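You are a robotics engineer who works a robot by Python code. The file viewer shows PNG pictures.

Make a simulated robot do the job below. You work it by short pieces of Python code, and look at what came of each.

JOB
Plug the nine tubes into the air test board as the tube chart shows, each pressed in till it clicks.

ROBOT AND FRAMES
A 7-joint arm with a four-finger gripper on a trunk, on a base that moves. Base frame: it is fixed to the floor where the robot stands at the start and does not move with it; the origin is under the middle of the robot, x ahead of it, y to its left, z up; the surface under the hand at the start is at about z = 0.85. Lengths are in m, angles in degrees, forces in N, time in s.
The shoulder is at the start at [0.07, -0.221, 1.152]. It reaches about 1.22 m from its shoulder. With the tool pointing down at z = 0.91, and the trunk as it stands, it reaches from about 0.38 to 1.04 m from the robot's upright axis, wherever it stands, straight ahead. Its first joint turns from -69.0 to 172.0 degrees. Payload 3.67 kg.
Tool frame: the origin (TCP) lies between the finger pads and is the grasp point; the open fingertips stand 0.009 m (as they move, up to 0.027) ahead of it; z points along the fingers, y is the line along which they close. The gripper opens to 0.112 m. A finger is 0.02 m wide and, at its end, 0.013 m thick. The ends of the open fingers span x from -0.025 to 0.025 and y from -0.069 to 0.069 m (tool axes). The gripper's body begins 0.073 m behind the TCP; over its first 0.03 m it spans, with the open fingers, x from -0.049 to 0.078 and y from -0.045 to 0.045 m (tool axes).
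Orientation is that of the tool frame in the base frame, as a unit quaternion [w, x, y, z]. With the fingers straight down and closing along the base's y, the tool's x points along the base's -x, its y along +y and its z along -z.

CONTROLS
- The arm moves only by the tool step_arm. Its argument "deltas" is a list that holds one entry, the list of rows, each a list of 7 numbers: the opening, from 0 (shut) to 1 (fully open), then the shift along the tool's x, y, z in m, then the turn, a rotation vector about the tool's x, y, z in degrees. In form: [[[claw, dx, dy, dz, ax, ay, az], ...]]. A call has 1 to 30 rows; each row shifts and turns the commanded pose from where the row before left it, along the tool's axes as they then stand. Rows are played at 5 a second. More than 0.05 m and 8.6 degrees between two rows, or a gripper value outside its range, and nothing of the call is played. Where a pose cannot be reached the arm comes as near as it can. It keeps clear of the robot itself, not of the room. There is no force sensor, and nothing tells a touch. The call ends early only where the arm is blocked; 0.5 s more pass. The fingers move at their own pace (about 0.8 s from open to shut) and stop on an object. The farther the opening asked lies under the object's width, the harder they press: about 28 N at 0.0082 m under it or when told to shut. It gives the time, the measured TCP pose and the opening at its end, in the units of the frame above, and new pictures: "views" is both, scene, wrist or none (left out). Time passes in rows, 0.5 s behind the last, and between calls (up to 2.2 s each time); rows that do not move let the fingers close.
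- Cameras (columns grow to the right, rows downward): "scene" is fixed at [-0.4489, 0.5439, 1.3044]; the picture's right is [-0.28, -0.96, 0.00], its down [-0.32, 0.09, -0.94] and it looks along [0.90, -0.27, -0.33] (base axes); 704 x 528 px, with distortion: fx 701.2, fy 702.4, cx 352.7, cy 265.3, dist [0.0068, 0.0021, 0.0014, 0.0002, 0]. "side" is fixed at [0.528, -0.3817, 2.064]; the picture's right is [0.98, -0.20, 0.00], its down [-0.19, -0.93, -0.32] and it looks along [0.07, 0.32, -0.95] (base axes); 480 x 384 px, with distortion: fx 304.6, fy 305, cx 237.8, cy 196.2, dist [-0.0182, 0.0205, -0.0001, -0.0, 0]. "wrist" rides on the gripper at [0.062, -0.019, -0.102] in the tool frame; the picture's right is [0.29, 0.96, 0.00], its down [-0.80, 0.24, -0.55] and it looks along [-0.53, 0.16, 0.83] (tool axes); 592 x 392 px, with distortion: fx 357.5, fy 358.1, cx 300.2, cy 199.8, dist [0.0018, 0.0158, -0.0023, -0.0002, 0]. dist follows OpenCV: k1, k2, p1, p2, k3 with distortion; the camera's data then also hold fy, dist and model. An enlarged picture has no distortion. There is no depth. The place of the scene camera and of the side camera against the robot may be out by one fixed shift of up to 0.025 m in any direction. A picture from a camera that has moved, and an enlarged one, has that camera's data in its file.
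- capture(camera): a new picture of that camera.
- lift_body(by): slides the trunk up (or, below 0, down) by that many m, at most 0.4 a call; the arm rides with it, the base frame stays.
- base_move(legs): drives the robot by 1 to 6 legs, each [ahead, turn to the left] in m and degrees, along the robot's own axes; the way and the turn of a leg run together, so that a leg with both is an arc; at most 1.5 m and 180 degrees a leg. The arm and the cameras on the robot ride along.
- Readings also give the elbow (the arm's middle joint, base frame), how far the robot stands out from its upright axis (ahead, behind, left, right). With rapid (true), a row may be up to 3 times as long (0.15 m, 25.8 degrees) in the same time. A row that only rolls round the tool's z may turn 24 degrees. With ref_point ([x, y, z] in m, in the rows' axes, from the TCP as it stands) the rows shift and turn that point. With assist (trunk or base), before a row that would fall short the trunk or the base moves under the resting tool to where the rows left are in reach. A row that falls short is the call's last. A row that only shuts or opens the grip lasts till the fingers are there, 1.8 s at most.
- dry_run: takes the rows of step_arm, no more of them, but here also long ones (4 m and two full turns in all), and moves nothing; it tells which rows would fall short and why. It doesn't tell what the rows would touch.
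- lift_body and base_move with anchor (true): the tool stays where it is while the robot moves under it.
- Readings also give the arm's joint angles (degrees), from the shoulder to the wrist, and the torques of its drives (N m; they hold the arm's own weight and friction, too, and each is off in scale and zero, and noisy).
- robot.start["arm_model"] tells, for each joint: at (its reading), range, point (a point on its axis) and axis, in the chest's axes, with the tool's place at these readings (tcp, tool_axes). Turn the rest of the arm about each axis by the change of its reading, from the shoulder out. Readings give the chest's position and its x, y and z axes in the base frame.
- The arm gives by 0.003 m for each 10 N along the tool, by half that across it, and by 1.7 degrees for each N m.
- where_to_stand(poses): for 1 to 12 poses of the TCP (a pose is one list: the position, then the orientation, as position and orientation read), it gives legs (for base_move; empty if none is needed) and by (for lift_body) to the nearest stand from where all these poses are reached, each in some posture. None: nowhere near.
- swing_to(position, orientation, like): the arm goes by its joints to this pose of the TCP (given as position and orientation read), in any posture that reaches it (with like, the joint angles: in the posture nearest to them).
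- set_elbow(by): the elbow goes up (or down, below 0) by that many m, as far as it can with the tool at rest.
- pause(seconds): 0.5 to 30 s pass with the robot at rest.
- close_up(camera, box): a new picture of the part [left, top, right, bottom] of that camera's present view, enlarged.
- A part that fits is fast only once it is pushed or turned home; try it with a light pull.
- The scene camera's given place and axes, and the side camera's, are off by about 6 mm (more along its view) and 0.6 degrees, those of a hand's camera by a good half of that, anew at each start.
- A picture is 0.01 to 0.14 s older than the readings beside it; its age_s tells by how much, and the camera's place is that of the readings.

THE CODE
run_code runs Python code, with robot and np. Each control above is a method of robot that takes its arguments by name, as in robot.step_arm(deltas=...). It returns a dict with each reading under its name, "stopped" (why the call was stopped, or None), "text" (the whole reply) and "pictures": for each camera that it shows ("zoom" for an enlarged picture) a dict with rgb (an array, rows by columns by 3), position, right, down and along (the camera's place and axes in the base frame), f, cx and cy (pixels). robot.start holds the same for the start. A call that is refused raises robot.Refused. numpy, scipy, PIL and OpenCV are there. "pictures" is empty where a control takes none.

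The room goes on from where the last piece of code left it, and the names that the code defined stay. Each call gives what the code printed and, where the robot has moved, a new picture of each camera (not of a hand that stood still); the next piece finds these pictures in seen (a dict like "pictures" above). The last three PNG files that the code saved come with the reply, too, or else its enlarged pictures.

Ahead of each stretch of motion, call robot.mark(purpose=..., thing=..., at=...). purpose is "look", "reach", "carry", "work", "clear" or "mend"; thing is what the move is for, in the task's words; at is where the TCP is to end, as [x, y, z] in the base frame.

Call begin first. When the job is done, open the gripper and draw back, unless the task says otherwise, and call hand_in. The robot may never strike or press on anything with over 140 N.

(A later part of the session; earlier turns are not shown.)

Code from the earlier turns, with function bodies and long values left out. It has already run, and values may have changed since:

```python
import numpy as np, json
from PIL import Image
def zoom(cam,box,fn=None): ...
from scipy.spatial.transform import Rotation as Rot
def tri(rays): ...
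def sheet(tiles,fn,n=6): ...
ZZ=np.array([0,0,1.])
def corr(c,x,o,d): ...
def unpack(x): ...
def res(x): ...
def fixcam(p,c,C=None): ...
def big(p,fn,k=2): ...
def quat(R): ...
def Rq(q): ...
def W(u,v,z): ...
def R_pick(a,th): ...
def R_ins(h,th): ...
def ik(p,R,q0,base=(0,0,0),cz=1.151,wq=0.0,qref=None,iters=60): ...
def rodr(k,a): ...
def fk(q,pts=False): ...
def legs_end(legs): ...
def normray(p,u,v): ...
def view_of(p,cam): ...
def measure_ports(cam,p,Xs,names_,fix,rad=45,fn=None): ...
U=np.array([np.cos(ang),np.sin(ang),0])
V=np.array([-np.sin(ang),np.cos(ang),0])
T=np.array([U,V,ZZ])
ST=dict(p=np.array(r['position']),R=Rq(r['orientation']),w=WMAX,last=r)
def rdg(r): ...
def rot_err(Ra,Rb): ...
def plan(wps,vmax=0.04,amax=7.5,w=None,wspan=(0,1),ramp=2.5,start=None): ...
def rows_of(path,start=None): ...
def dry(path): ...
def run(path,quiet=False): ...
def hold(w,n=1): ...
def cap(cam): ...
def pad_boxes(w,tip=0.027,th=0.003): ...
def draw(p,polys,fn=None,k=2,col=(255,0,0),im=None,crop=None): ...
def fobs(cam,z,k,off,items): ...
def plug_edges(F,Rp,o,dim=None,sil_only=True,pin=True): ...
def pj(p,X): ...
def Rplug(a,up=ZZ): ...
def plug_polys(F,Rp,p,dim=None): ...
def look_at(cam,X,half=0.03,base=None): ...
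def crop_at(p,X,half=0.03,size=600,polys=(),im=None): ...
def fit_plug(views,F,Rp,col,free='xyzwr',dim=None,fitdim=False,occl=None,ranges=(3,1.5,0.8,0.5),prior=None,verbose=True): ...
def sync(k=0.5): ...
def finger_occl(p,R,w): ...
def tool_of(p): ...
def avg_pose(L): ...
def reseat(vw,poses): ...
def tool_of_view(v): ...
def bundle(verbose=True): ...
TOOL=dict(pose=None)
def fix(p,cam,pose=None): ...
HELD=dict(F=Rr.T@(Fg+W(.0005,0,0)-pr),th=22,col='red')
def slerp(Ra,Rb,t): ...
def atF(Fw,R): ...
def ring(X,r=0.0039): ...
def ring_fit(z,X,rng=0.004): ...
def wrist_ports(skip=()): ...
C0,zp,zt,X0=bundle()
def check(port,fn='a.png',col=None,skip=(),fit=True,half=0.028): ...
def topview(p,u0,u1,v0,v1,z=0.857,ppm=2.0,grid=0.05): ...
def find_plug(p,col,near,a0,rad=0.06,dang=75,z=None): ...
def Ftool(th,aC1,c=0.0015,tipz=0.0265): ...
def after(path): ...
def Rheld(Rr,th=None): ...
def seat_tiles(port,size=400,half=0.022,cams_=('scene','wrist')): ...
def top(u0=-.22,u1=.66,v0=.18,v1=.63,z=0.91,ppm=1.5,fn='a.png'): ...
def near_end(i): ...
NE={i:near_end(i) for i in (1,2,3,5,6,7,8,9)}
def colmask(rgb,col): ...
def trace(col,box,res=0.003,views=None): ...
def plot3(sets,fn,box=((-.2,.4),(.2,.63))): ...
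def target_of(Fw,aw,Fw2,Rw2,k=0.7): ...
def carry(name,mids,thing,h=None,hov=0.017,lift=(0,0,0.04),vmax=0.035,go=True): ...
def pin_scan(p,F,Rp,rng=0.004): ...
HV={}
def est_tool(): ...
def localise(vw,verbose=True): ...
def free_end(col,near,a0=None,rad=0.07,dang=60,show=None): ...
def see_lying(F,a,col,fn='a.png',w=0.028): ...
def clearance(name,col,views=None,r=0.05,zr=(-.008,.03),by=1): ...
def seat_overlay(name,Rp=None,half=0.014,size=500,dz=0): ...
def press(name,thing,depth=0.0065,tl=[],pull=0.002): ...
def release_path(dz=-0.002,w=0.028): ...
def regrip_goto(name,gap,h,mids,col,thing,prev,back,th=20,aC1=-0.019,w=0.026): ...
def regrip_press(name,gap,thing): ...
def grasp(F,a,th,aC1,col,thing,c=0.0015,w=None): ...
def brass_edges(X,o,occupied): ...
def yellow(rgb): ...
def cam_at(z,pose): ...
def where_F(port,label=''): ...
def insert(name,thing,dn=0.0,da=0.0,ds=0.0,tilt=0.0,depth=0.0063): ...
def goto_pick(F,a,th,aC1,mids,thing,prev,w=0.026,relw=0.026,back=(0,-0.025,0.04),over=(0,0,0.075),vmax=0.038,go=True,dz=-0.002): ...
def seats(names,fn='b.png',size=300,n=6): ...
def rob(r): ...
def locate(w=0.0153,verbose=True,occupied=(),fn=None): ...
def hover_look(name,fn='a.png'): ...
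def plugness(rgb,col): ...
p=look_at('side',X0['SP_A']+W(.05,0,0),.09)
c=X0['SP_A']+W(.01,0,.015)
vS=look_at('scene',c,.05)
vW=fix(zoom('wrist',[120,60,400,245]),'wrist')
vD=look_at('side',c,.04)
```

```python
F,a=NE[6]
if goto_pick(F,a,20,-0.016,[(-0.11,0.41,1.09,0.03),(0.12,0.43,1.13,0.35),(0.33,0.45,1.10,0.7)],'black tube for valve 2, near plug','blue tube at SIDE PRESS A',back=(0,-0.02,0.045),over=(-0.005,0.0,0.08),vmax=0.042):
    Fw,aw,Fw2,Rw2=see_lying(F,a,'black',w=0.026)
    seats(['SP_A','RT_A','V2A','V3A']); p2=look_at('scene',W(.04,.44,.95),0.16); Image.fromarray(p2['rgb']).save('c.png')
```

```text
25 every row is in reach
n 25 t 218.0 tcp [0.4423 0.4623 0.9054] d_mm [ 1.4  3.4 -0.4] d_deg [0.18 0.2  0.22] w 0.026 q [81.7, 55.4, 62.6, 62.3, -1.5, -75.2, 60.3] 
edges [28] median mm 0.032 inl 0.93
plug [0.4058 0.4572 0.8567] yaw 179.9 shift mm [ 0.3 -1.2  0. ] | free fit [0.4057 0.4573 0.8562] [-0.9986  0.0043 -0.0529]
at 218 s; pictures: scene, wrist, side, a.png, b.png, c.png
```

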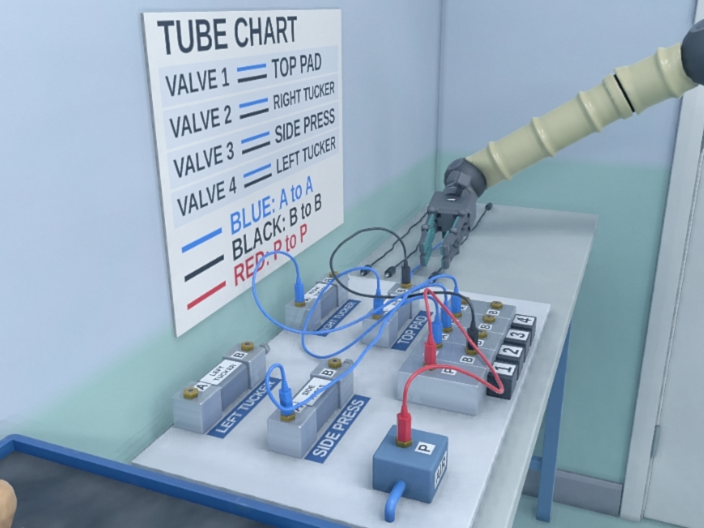

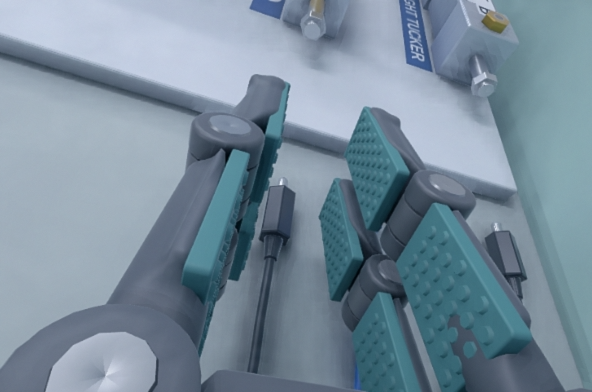

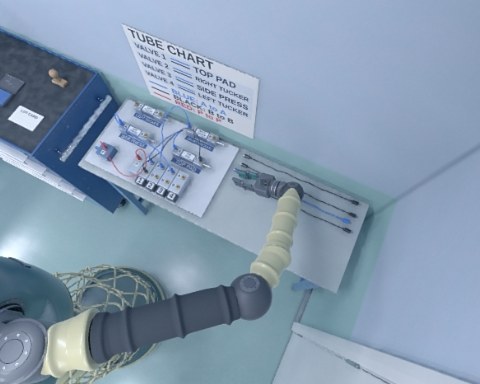

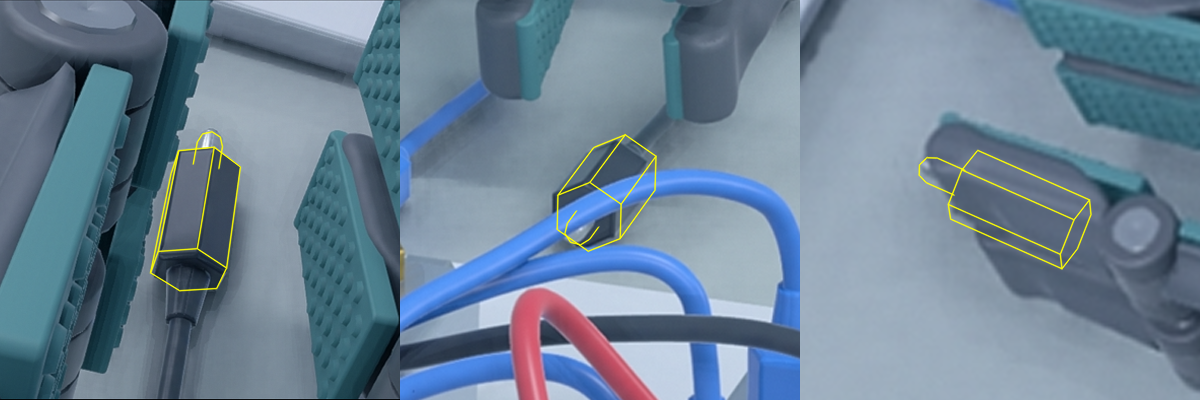

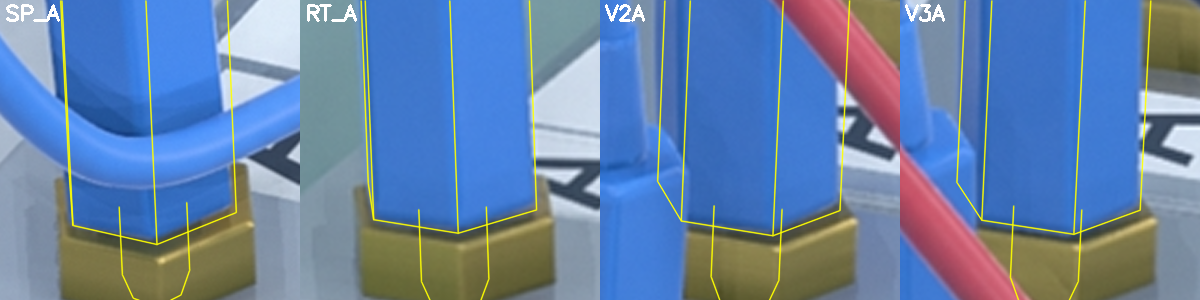

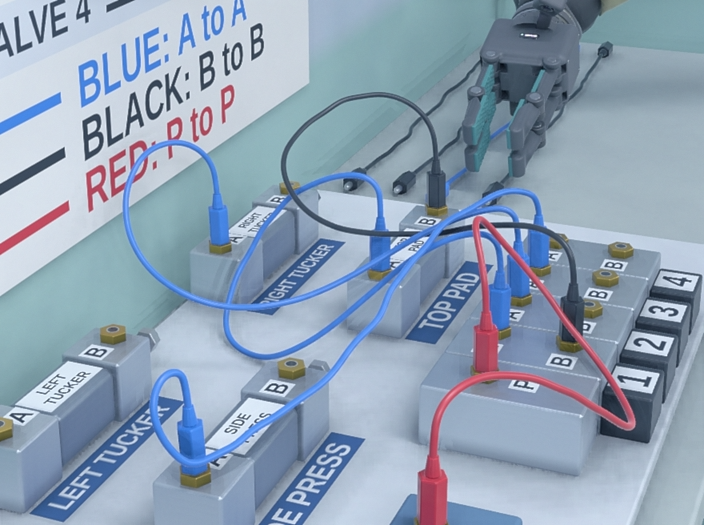

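```python
L=ST['last']; BASE=(L['chest position'][0],L['chest position'][1],53.6); CZ=L['chest position'][2]; print(BASE,CZ)
def hdir(deg): return np.cos(np.radians(deg))*U+np.sin(np.radians(deg))*V
def ikp(F,R,q,th=28):
    p=F-R@Ftool(th,-.015); return ik(p,R,q,BASE,CZ,iters=25)
seq=[((0.65,0.45,0.857),R_pick(U,28)),((0.55,0.43,1.0),slerp(R_pick(U,28),R_ins(U,28),.5)),((0.42,0.42,1.1),R_ins(hdir(10),28)),((0.3,0.42,1.15),R_ins(hdir(60),28)),((0.2,0.42,1.15),R_ins(hdir(110),28)),((0.1,0.45,1.13),R_ins(hdir(160),28)),((0.0,0.5,1.08),R_ins(hdir(200),28)),((-0.08,0.55,1.02),R_ins(hdir(235),28)),((-0.141,0.577,0.93),R_ins(hdir(270),28))]
for q0 in([112,26,11,95,-108,-74,-23],[112,26,11,95,72,74,157]):
    q=np.array(q0,float); print('start',q0)
    for F_,R_ in seq:
        q,e,el=ikp(W(*F_),R_,q); print('  ',F_,np.round(q),round(e,3))
```

```text
(-0.1865, -0.3039, 53.6) 1.2947
start [112, 26, 11, 95, -108, -74, -23]
   (0.65, 0.45, 0.857) [107.  19.   1.  81. -94. -64. -29.] 0.0
   (0.55, 0.43, 1.0) [132.  40.  13.  93. -70. -57. -61.] 0.0
   (0.42, 0.42, 1.1) [126.  57.  40.  87. -40. -71. -89.] 0.0
   (0.3, 0.42, 1.15) [ 119.   40.   50.   78.  -40.  -91. -124.] 0.0
   (0.2, 0.42, 1.15) [ 114.   26.   57.   76.  -52. -102. -158.] 0.0
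   (0.1, 0.45, 1.13) [ 103.   18.   76.   78.  -81. -110. -172.] 0.101
   (0.0, 0.5, 1.08) [ 106.    8.   66.   77.  -88.  -94. -172.] 0.266
   (-0.08, 0.55, 1.02) [ 108.    1.   55.   76.  -90.  -71. -172.] 0.404
   (-0.141, 0.577, 0.93) [ 108.   -3.   43.   75.  -89.  -43. -172.] 0.546
start [112, 26, 11, 95, 72, 74, 157]
   (0.65, 0.45, 0.857) [105.  30.  16.  81.  73.  77. 149.] 0.0
   (0.55, 0.43, 1.0) [126.  51.  31.  93.  97.  70. 123.] 0.0
   (0.42, 0.42, 1.1) [110.  63.  64.  87. 127.  78.  98.] 0.0
   (0.3, 0.42, 1.15) [109.  45.  67.  78. 130.  98.  62.] 0.0
   (0.2, 0.42, 1.15) [115.  26.  56.  76. 129. 101.  21.] 0.0
   (0.1, 0.45, 1.13) [118.  11.  51.  78. 118.  94. -17.] 0.0
   (0.0, 0.5, 1.08) [114.   4.  54.  77. 102.  85. -44.] 0.0
   (-0.08, 0.55, 1.02) [106.   2.  59.  76.  87.  74. -69.] 0.0
   (-0.141, 0.577, 0.93) [ 98.   4.  61.  75.  75.  57. -98.] 0.0
at 218 s; pictures: none, as the robot has not moved
```

```python
Ft,at=target_of(Fw,aw,Fw2,Rw2,0.5)
r=grasp(Ft,at,20,-0.016,'black','black tube for valve 2, near plug',w=0.023)
if carry('V2B',[(0.345,0.39,0.95,0.45),(0.26,0.315,0.942,0.9),(0.18,0.298,0.93,1.0)],'black tube, to valve 2 B',vmax=0.03):
    dn=hover_look('V2B')
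```

```text
n 4 t 219.5 tcp [0.44   0.4581 0.8819] d_mm [ 2.2  1.6 -2.5] d_deg [0.16 0.4  0.11] w 0.0149 q [79.9, 54.9, 62.5, 61.7, -0.3, -74.1, 58.7] 
23 every row is in reach
n 23 t 225.2 tcp [0.1281 0.2887 0.957 ] d_mm [ 3.1  2.8 -0.4] d_deg [-0.01 -0.02  0.33] w 0.0149 q [112.5, 34.7, 46.8, 125.7, -115.6, -56.3, 99.6] 
holes ['V4A', 'V4B', 'V3B'] outlines {'V2B': 11} shift [1.  2.1 0.2] sd [0.19 0.27 0.32]
hand says F-port mm [ 1.3  2.8 17. ]
pin scan dn mm 0.81
at 225 s; pictures: scene, wrist, side, a.png
```

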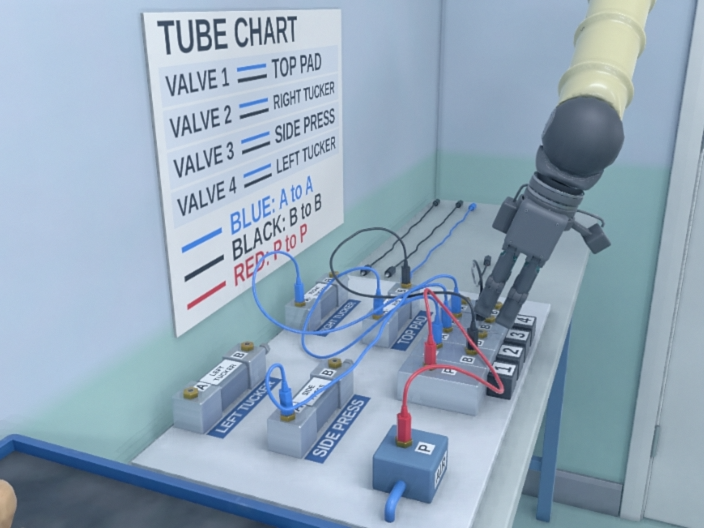

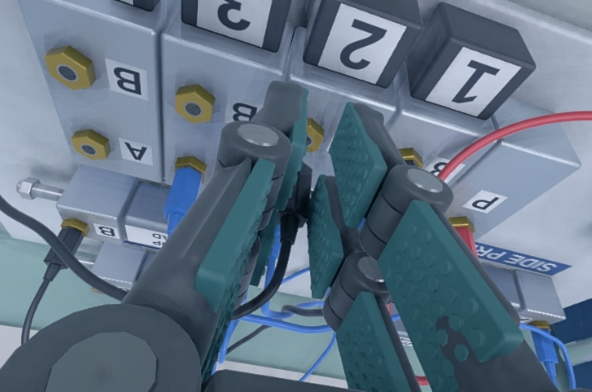

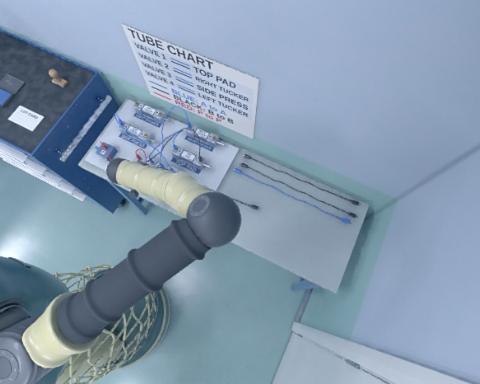

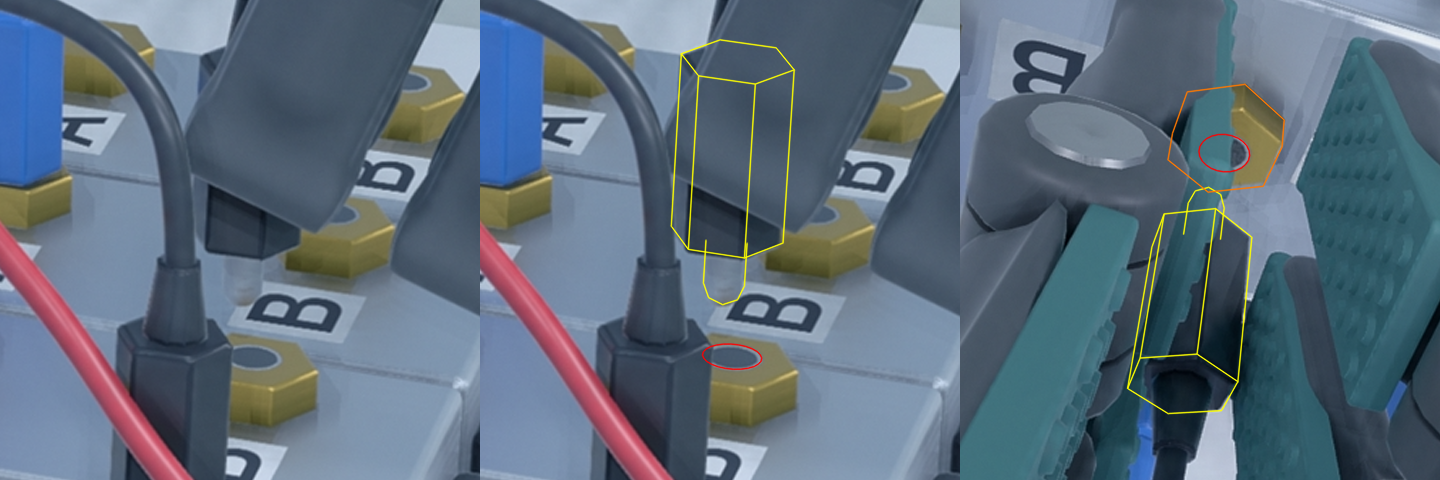

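```python
ok=insert('V2B','black tube at valve 2 B',dn=0.0005,da=0.0,depth=0.0064)
F,a,sc=free_end('black',(0.53,0.39),rad=0.04,show='b.png')
```

```text
entered? F-port mm [-0.3 -0.2  6.5] marks 5 torque1 37.14
pressed F-port mm [-0.2 -0.1  0.3] marks 4 torque1 30.48
pulled F-port mm [-0.2 -0.3  0.4] marks 4 torque1 43.12
HOLDS
free end [0.5495 0.3907 0.8567] yaw 8.1 score 0.74 68
at 228 s; pictures: scene, wrist, side, a.png, b.png
```

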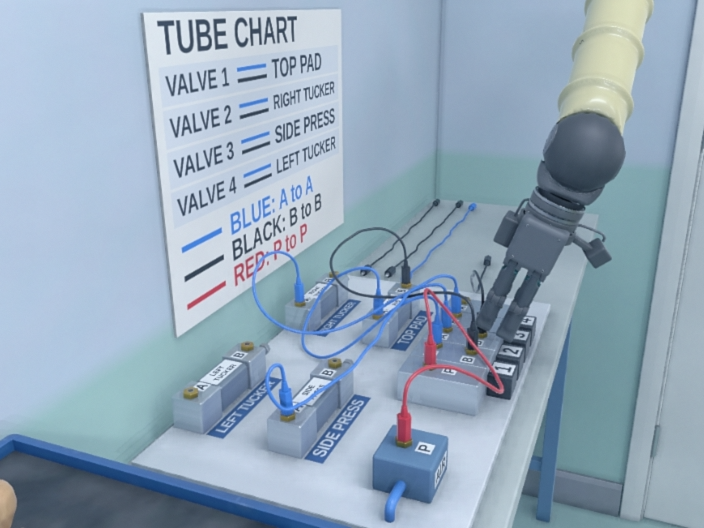

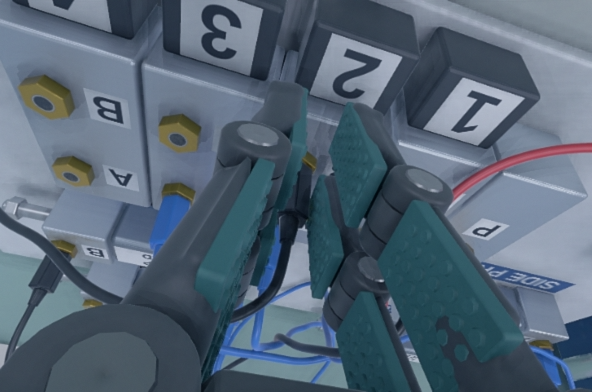

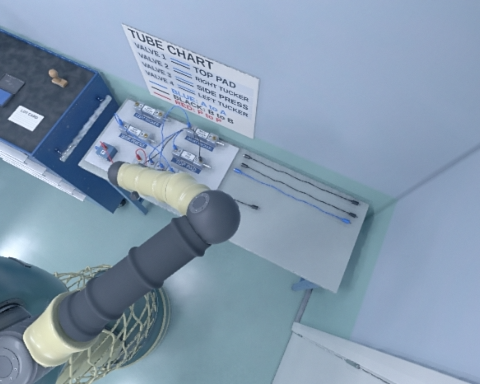

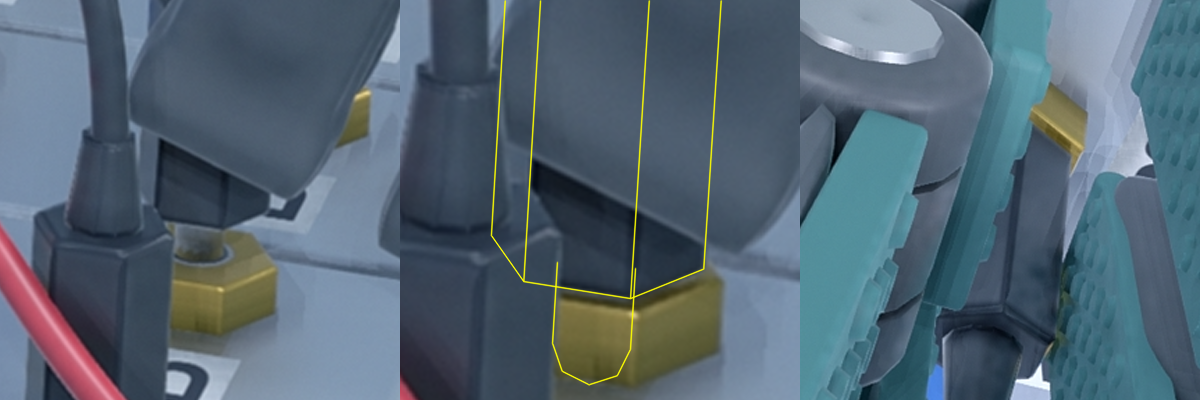

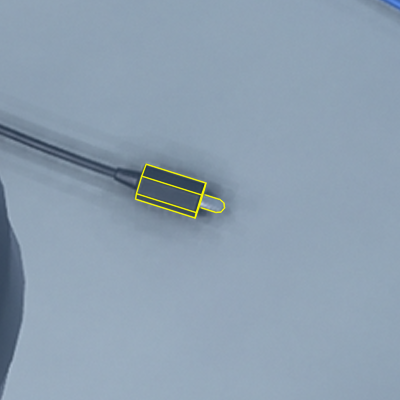

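```python
if ok and sc>0.5 and goto_pick(F,a,28,-0.015,[(0.28,0.29,1.05,0.45)],'black tube from valve 2, free plug','black tube at valve 2 B',over=(-0.02,-0.01,0.075)):
    Fw,aw,Fw2,Rw2=see_lying(F,a,'black',w=0.026)
    Ft,at=target_of(Fw,aw,Fw2,Rw2,0.6); assert np.linalg.norm(Ft-F)<0.005
    r=grasp(Ft,at,28,-0.015,'black','black tube from valve 2, free plug')
    if carry('RT_B',[(0.43,0.43,1.04,0.4),(0.28,0.54,1.14,0.92),(0.225,0.585,1.09,1.0),(0.252,0.586,0.98,1.0)],'black tube, to RIGHT TUCKER B',lift=(-0.01,0,0.04),vmax=0.04,hov=0.02):
        dn=hover_look('RT_B',fn='b.png')
```

```text
21 every row is in reach
n 21 t 233.8 tcp [0.5204 0.3844 0.9069] d_mm [ 0.3 -2.1 -0.8] d_deg [-0.26  0.16 -0.32] w 0.0258 q [111.6, 27.9, 16.8, 100.3, -111.5, -81.4, -21.4] 
edges [33] median mm 0.016 inl 1.0
plug [0.5496 0.3925 0.8567] yaw 8.0 shift mm [0.2 1.8 0. ] | free fit [0.5497 0.3926 0.8565] [ 0.9904  0.138  -0.0084]
n 5 t 235.3 tcp [0.5242 0.3876 0.886 ] d_mm [ 0.9 -2.   0. ] d_deg [-0.35  0.12 -0.29] w 0.0152 q [109.2, 27.7, 17.1, 98.3, -112.0, -80.6, -21.0] 
26 every row is in reach
n 26 t 240.9 tcp [0.2528 0.5471 0.9556] d_mm [ 0.3 -0.4  0.9] d_deg [-0.09 -0.2  -0.31] w 0.0152 q [110.4, 35.3, 42.1, 94.5, -106.2, -40.2, 71.7] 
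holes [] outlines {'RT_B': 10, 'RT_A': 13} shift [-0.4 -0.4  0.1] sd [0.3  0.54 0.48]
hand says F-port mm [-0.4 -0.7 20.2]
pin scan dn mm 0.44
at 241 s; pictures: scene, wrist, side, a.png, b.png
```

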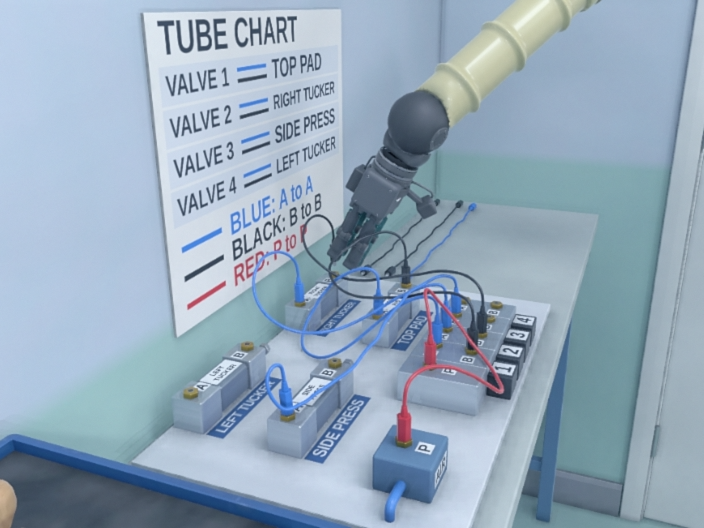

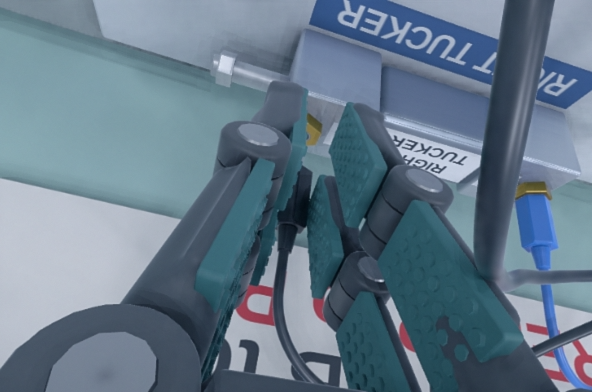

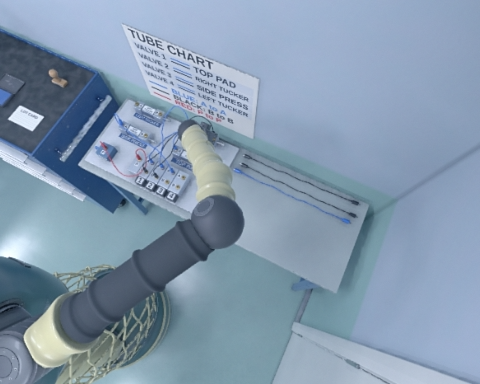

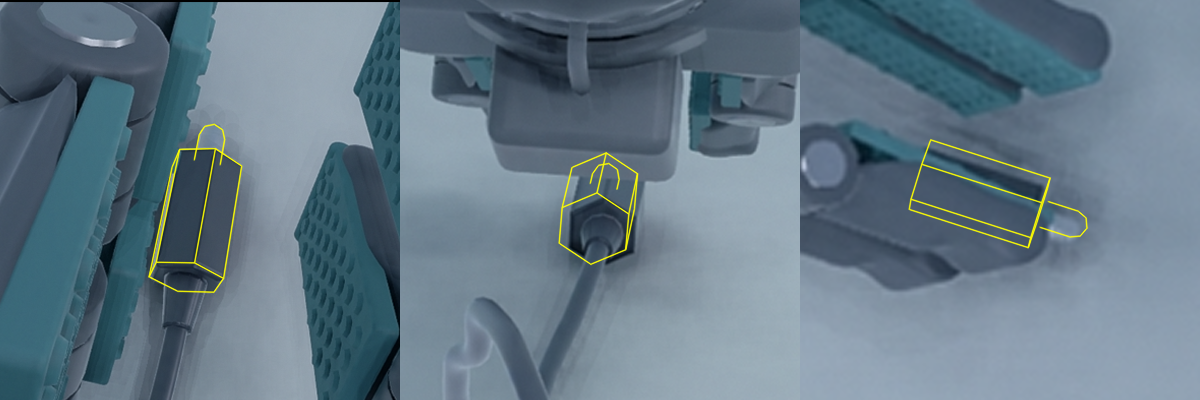

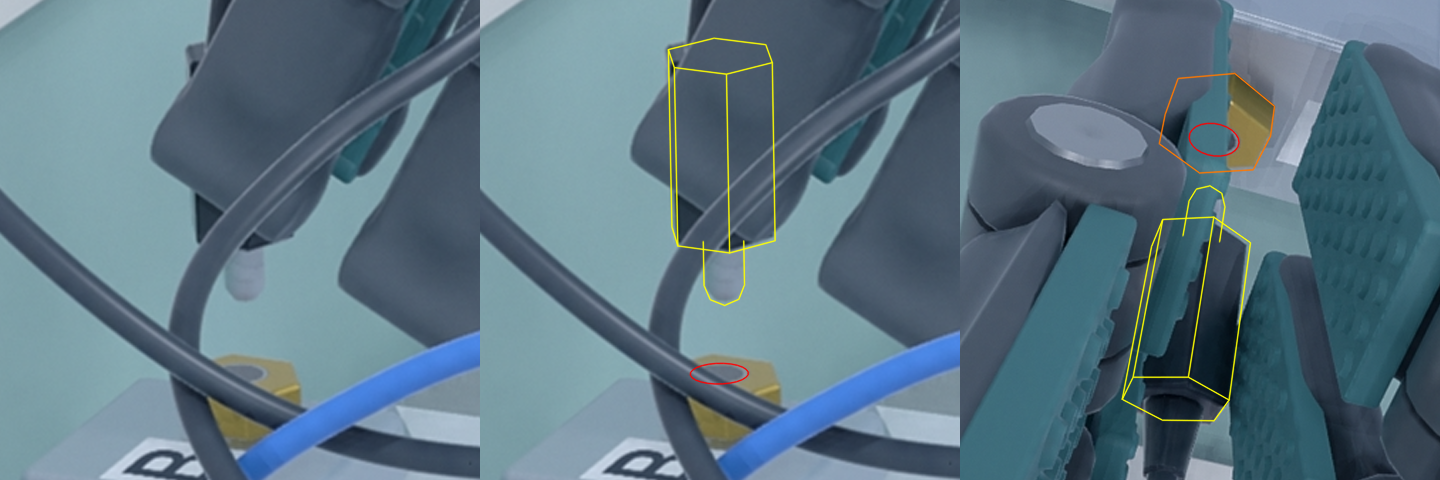

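```python
ok=insert('RT_B','black tube at RIGHT TUCKER B',dn=0.0004,da=-0.0004,depth=0.0066)
```

```text
entered? F-port mm [-0.1 -0.4  6.5] marks 2 torque1 45.99
pressed F-port mm [-0.  -0.5  0.1] marks 2 torque1 38.56
pulled F-port mm [-0.1 -0.2  0. ] marks 2 torque1 50.62
HOLDS
at 244 s; pictures: scene, wrist, side, a.png
```

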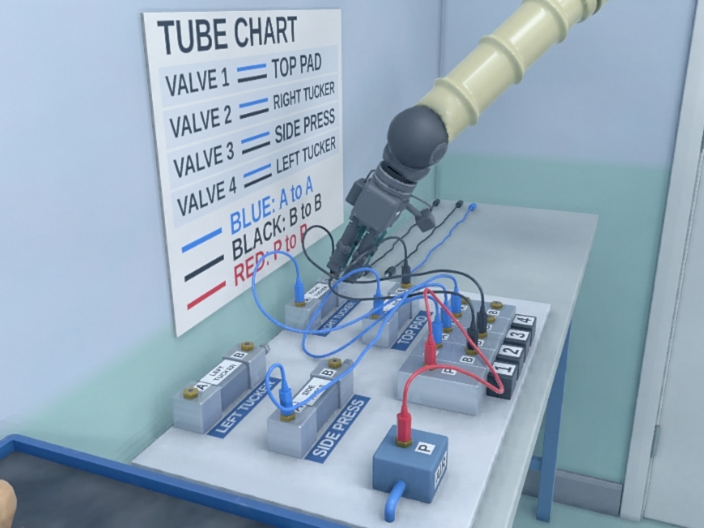

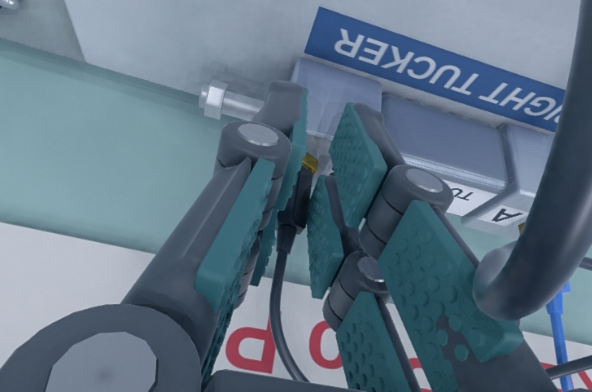

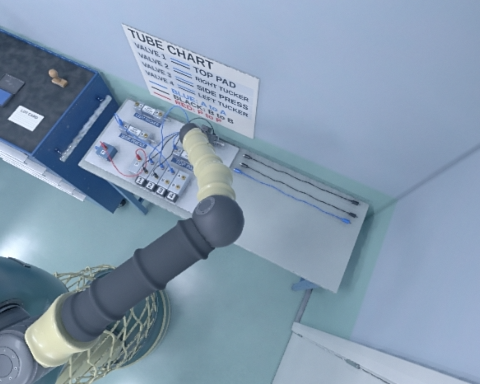

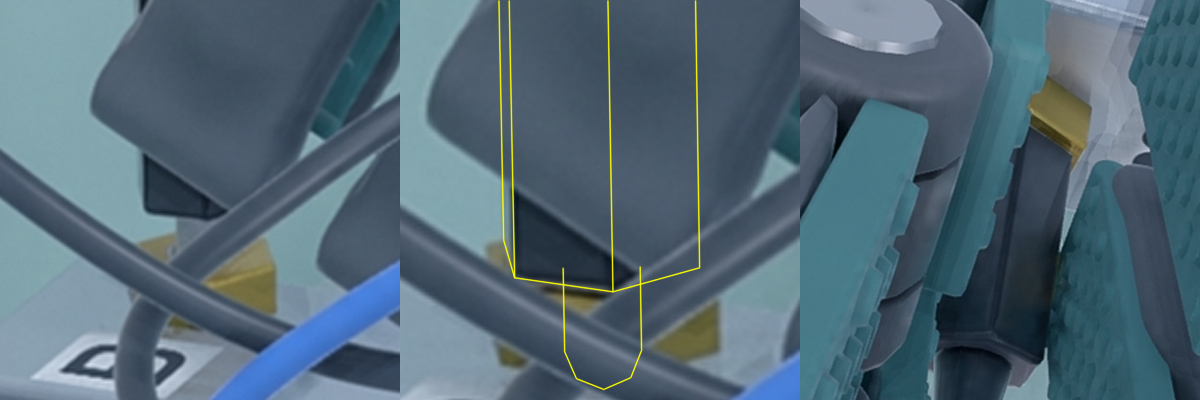

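```python
F,a=NE[7]
if ok and goto_pick(F,a,18,-0.0168,[(0.275,0.52,1.07,0.05),(0.37,0.50,1.07,0.55)],'blue tube for valve 4, near plug','black tube at RIGHT TUCKER B',back=(0.002,-0.02,0.045),over=(0.0,0.0,0.07)):
    Fw,aw,Fw2,Rw2=see_lying(F,a,'blue',w=0.026)
    p1=top(-.2,.33,.24,.64,z=0.95,ppm=1.6,fn='c.png')
    Ft,at=target_of(Fw,aw,Fw2,Rw2,0.5); assert np.linalg.norm(Ft-F)<0.005
    r=grasp(Ft,at,18,-0.0168,'blue','blue tube for valve 4, near plug',w=0.022)
    if carry('V4A',[(0.36,0.44,0.945,0.45),(0.315,0.375,0.94,0.9),(0.27,0.36,0.929,1.0)],'blue tube, to valve 4 A',vmax=0.03):
        dn=hover_look('V4A',fn='b.png')
```

```text
24 every row is in reach
n 24 t 250.1 tcp [0.4261 0.5022 0.9033] d_mm [ 1.2 -0.8 -1.9] d_deg [ 0.24  0.15 -0.4 ] w 0.0258 q [79.2, 50.7, 65.3, 55.1, 0.9, -77.4, 61.2] 
edges [36] median mm 0.021 inl 0.97
plug [0.3862 0.5037 0.8567] yaw -179.9 shift mm [-1.4  0.6  0. ] | free fit [0.3869 0.5035 0.8572] [-0.9988  0.0066 -0.0475]
n 4 t 251.5 tcp [0.4209 0.5013 0.8829] d_mm [ 0.4 -2.7 -1.4] d_deg [ 0.2   0.33 -0.14] w 0.0154 q [77.5, 49.0, 65.2, 52.6, 1.7, -78.3, 59.7] 
22 every row is in reach
n 22 t 257.1 tcp [0.2254 0.3322 0.9575] d_mm [ 0.4 -0.1 -1.8] d_deg [-0.15 -0.03 -0.39] w 0.0154 q [115.4, 43.9, 42.5, 121.2, -109.9, -52.3, 84.2] 
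holes ['V4B', 'V3B', 'SP_B'] outlines {'V4A': 9, 'V2A': 10, 'V2B': 16, 'V1A': 18} shift [-0.4 -0.2 -0.8] sd [0.13 0.21 0.32]
hand says F-port mm [ 0.  -0.4 15.7]
pin scan dn mm -0.36
at 257 s; pictures: scene, wrist, side, a.png, c.png, b.png
```

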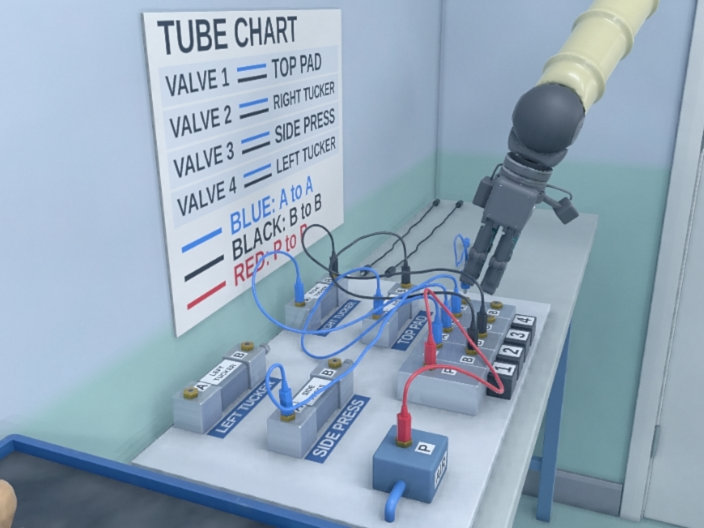

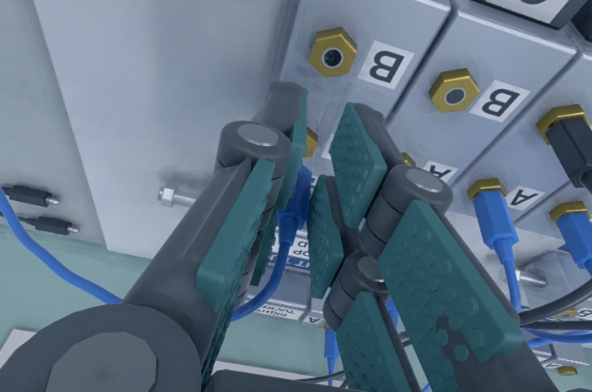

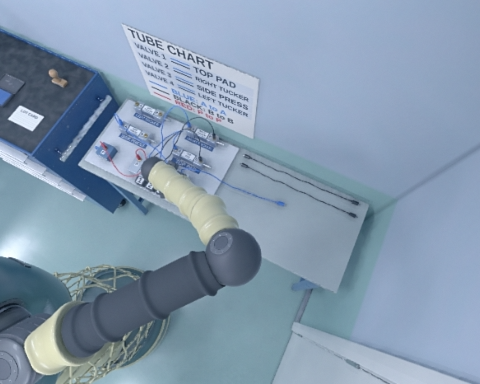

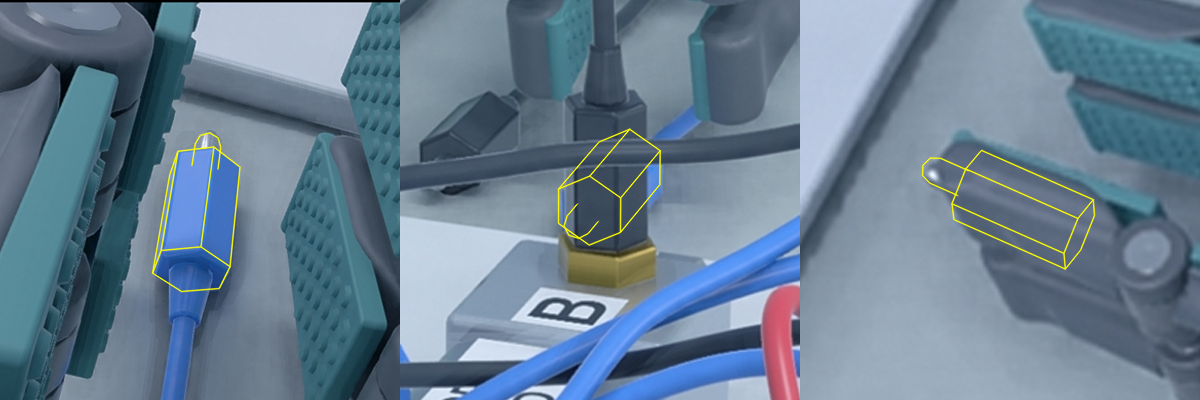

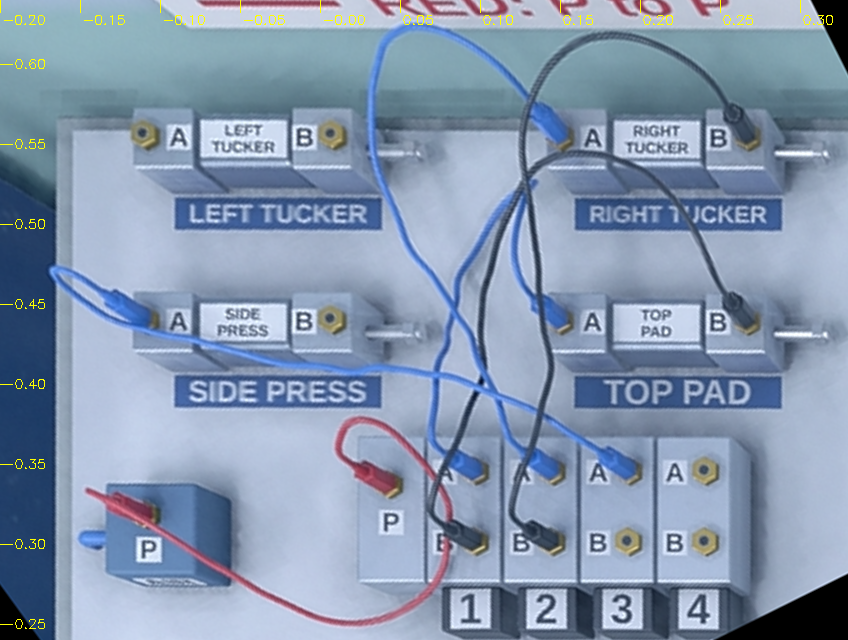

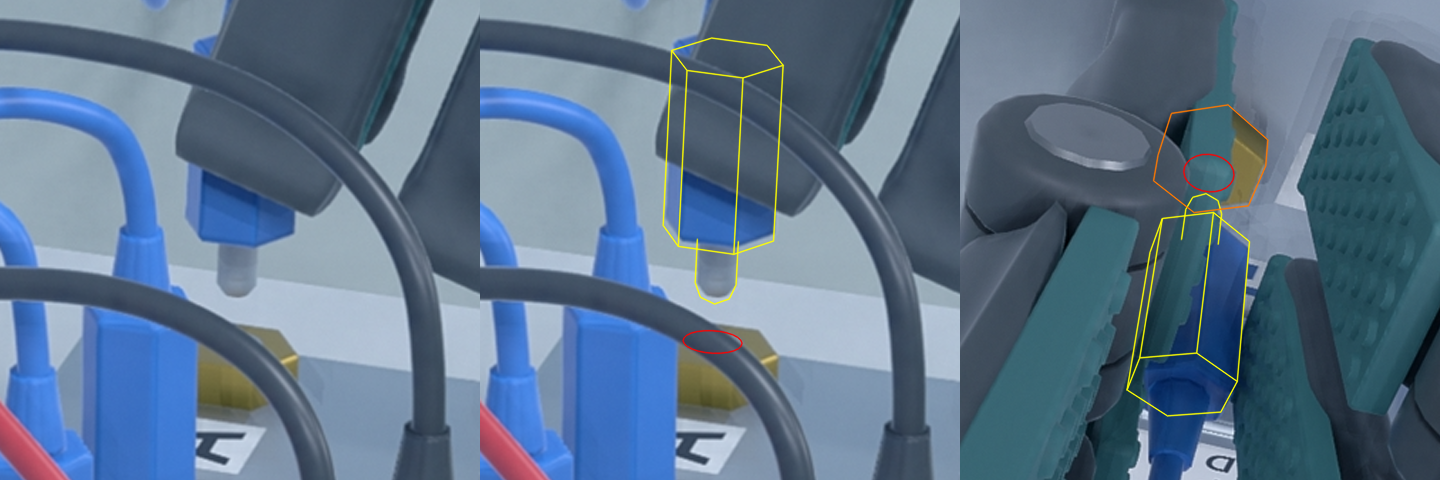

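```python
ok=insert('V4A','blue tube at valve 4 A',dn=-0.0003,da=-0.0008,depth=0.0064)
F,a,sc=free_end('blue',(0.63,0.45),rad=0.04)
```

```text
entered? F-port mm [ 0.1 -0.1  5.4] marks 7 torque1 36.83
pressed F-port mm [-0.1  0.5  0.2] marks 7 torque1 31.9
pulled F-port mm [-0.2  0.4 -0.5] marks 7 torque1 44.63
HOLDS
free end [0.6402 0.4533 0.8567] yaw 10.3 score 0.72 69
at 260 s; pictures: scene, wrist, side, a.png
```

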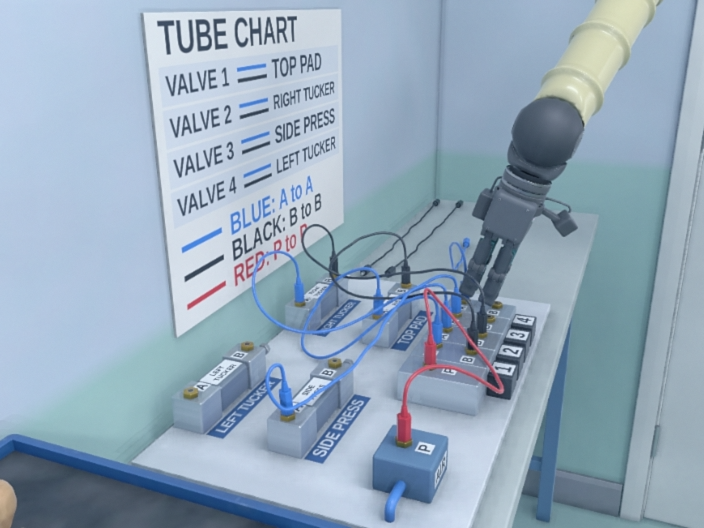

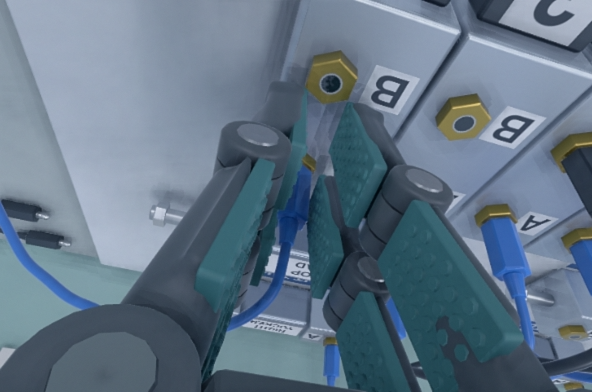

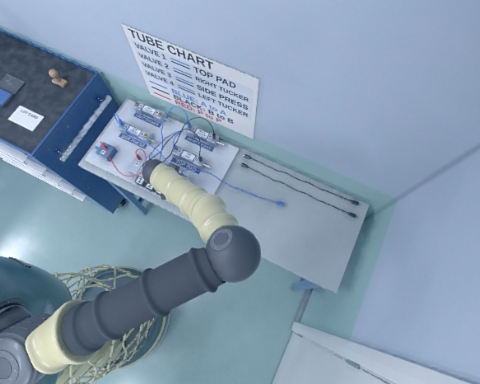

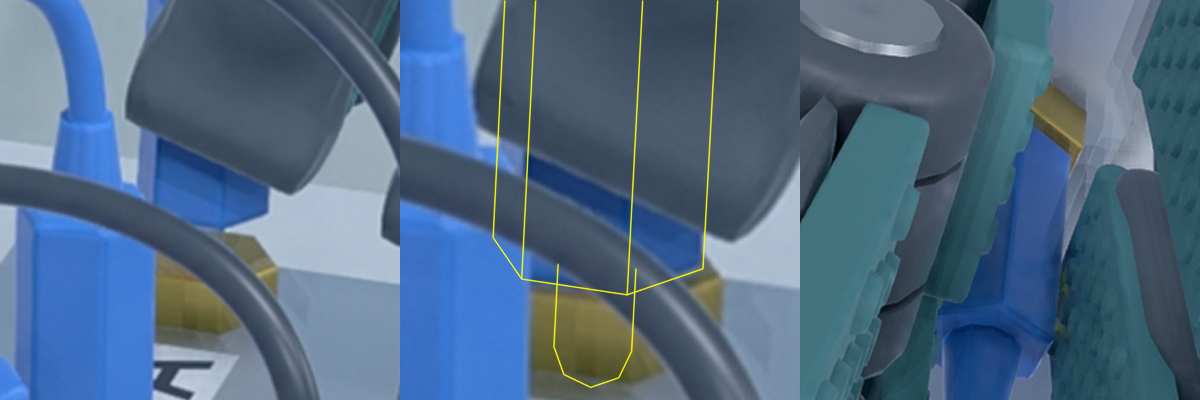

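```python
def fkw(q):
    L=ST['last']; A=np.array(L['chest axes']).T; c=np.array(L['chest position']); p,R,o,ax=fk(q,True); return c+A@p,A@R,c+o@A.T
HANDPTS=np.array([[x,y,z] for x in(-.025,.025) for y in(-.03,.03) for z in(.027,)]+[[x,y,z] for x in(-.05,.08) for y in(-.045,.045) for z in(-.073,-.13)]+[[x,y,-.22] for x in(-.045,.045) for y in(-.045,.045)])
def swing_check(qa,qb):
    out=[]
    for t in np.linspace(0,1,21):
        p,R,o=fkw(qa+t*(qb-qa)); P=(p+HANDPTS@R.T)@T.T; out.append([*(T@p),P[:,1].max(),P[:,2].min()])
    out=np.array(out); print(np.round(out[::4],2).tolist(),'max v',out[:,3].max().round(3),'min z',out[:,4].min().round(3))
th=28; Rg=R_pick(a,th); pg=F-Rg@Ftool(th,-0.015); pre=pg+0.022*ZZ-0.003*a
pA=W(0.27,0.30,1.10); RA=ST['R'].copy(); pB=pre+W(-0.02,-0.03,0.14)
qa,e,_=ik(pA,RA,ST['last']['joint angles'],BASE,CZ,iters=10); qb,e2,_=ik(pB,Rg,[115,35,22,90,72,76,145],BASE,CZ,iters=12); print(np.round(qa),np.round(qb),e,e2)
swing_check(qa,qb)
```

```text
[132.  53.  42. 128. -96. -59.  73.] [125.  37.  16. 102.  64.  82. 144.] 1.1176779847357263e-16 2.9639547159161545e-16
[[0.27, 0.3, 1.1, 0.33, 1.06], [0.18, 0.3, 1.08, 0.36, 1.04], [0.16, 0.4, 1.1, 0.44, 1.06], [0.26, 0.51, 1.09, 0.56, 1.05], [0.45, 0.53, 1.06, 0.57, 1.02], [0.59, 0.42, 1.04, 0.46, 1.01]] max v 0.58 min z 1.006
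at 260 s; pictures: none, as the robot has not moved
```

```python
def swing(p,R,like):
    r=robot.swing_to(position=[float(x) for x in p],orientation=[float(x) for x in quat(R)],like=[float(x) for x in like])
    ST.update(p=np.array(p),R=R.copy(),last=r); q,Rm=rdg(r); print('swing t',r['time_s'],'d_mm',np.round(T@(q-p)*1e3,1),'d_deg',np.round(rot_err(Rm,R),2),r['joint angles'],r['stopped']); assert not r['stopped']
def flip_pick(F,a,th,aC1,thing,prev,pA,back=(0,-0.025,0.04),w=0.026):
    Rg=R_pick(a,th); pg=F-Rg@Ftool(th,aC1); pre=pg+0.022*ZZ-0.003*a; q=T@pre
    rel=release_path(w=w); p1,R1,_=after(rel); pB=W(q[0]-0.03,0.34,1.09)
    qa,e,_=ik(pA,R1,ST['last']['joint angles'],BASE,CZ,iters=10); qb,e2,_=ik(pB,Rg,[120,37,18,100,66,80,144],BASE,CZ,iters=12); print(np.round(qa),np.round(qb)); swing_check(qa,qb)
    path=plan([(p1+W(*back),R1),(pA,R1)],start=after(rel),vmax=0.04); t=dry(rel+path); assert 'every' in t,t
    robot.mark(purpose='clear',thing=prev,at=list(pA)); run(rel+path,True)
    robot.mark(purpose='reach',thing=thing,at=list(pg)); swing(pB,Rg,qb)
    path=plan([(pre+W(-.005,-.005,.06),Rg),(pre,Rg)],vmax=0.04); t=dry(path); assert 'every' in t,t
    run(path)
flip_pick(F,a,28,-0.015,'blue tube from valve 4, free plug','blue tube at valve 4 A',W(0.34,0.30,1.13))
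Fw,aw,Fw2,Rw2=see_lying(F,a,'blue',w=0.026)
```

```text
[138.  61.  38. 127. -93. -63.  62.] [134.  41.  14. 114.  63.  88. 146.]
[[0.34, 0.3, 1.13, 0.33, 1.09], [0.22, 0.3, 1.12, 0.35, 1.08], [0.19, 0.38, 1.15, 0.42, 1.11], [0.29, 0.47, 1.15, 0.51, 1.11], [0.45, 0.46, 1.1, 0.51, 1.06], [0.58, 0.34, 1.09, 0.38, 1.05]] max v 0.521 min z 1.047
swing t 268.7 d_mm [ 0.4  1.  -0.3] d_deg [0.03 0.05 0.31] [134.4, 42.1, 14.2, 114.5, 62.3, 88.5, 145.6] None
n 8 t 270.9 tcp [0.6112 0.4485 0.9086] d_mm [0.2 0.5 0.9] d_deg [0.03 0.11 0.18] w 0.0261 q [109.1, 35.3, 19.5, 89.8, 60.6, 77.5, 147.3] 
edges [38] median mm 0.016 inl 1.0
plug [0.6404 0.4532 0.8567] yaw 10.2 shift mm [ 0.3 -0.1  0. ] | free fit [0.6403 0.4532 0.8568] [ 0.9846  0.1739 -0.0188]
at 271 s; pictures: scene, wrist, side, a.png
```

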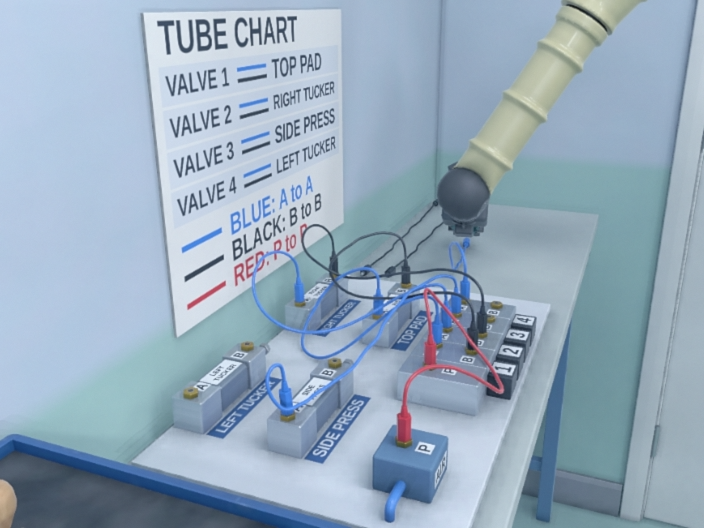

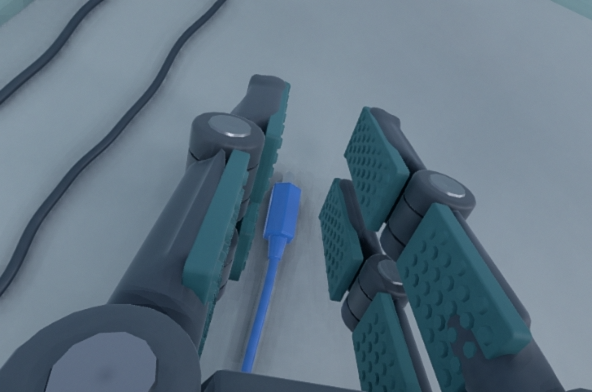

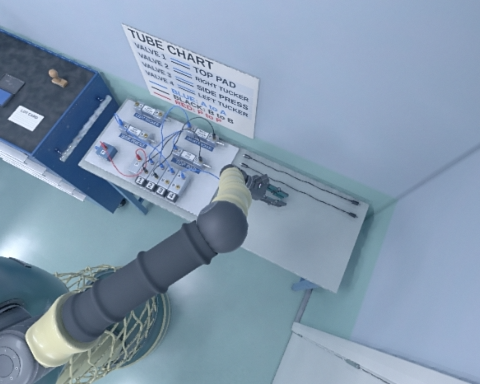

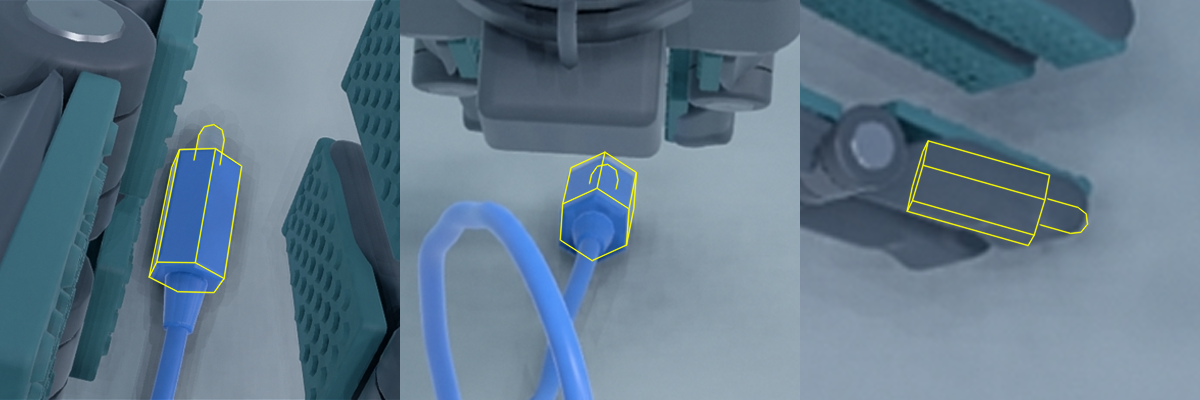

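```python
Ft,at=target_of(Fw,aw,Fw2,Rw2,0.6)
r=grasp(Ft,at,28,-0.015,'blue','blue tube from valve 4, free plug')
def carry_ccw(name,anchor,mids,hend=265,hov=0.02,vmax=0.04):
    port=X0[name]; Rg=ST['R'].copy(); th=HELD['th']; F0=ST['p']+Rg@HELD['F']; y0=np.degrees(np.arctan2(Rg[:,2]@V,Rg[:,2]@U)); R0=R_ins(hdir(y0),th)
    def Rof(pf,h): return Rot.from_rotvec(np.radians(h-y0)*ZZ).as_matrix()@slerp(Rg,R0,pf)
    wps=[atF(F0+W(-0.012,0,0.04),Rof(.05,y0))]+[atF(W(*m[:3]),Rof(m[3],m[4])) for m in mids]+[atF(port+hov*ZZ,Rof(1,hend))]
    path=plan(wps,vmax=vmax,amax=8.2); top_=X0[anchor]+0.035*ZZ; t=np.radians(th); ad=np.array([np.sin(t),0,np.cos(t)])
    D=[np.linalg.norm(p+R@(HELD['F']-0.035*ad)-top_) for p,R,w in path]; P=np.array([(p+HANDPTS@R.T)@T.T for p,R,w in path])
    print(len(path),'span',np.round(D[::3],2),'max',np.max(D).round(3),'max v',P[...,1].max().round(3)); tx=dry(path); print(tx); return path,'every' in tx
path,okp=carry_ccw('LT_A','V4A',[(0.53,0.43,1.03,0.5,20),(0.39,0.42,1.16,0.9,55),(0.24,0.42,1.22,1,105),(0.09,0.435,1.20,1,160),(-0.03,0.48,1.12,1,210),(-0.12,0.55,1.0,1,255)])
```

```text
n 5 t 272.7 tcp [0.6142 0.4492 0.8856] d_mm [-0.1  0.6 -0.4] d_deg [ 0.03 -0.06  0.02] w 0.0151 q [106.6, 34.9, 19.9, 88.0, 60.4, 76.9, 148.1] 
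41 span [0.4  0.35 0.31 0.3  0.3  0.31 0.32 0.32 0.32 0.34 0.35 0.36 0.39 0.42] max 0.425 max v 0.598
every row is in reach
at 273 s; pictures: scene, wrist, side
```

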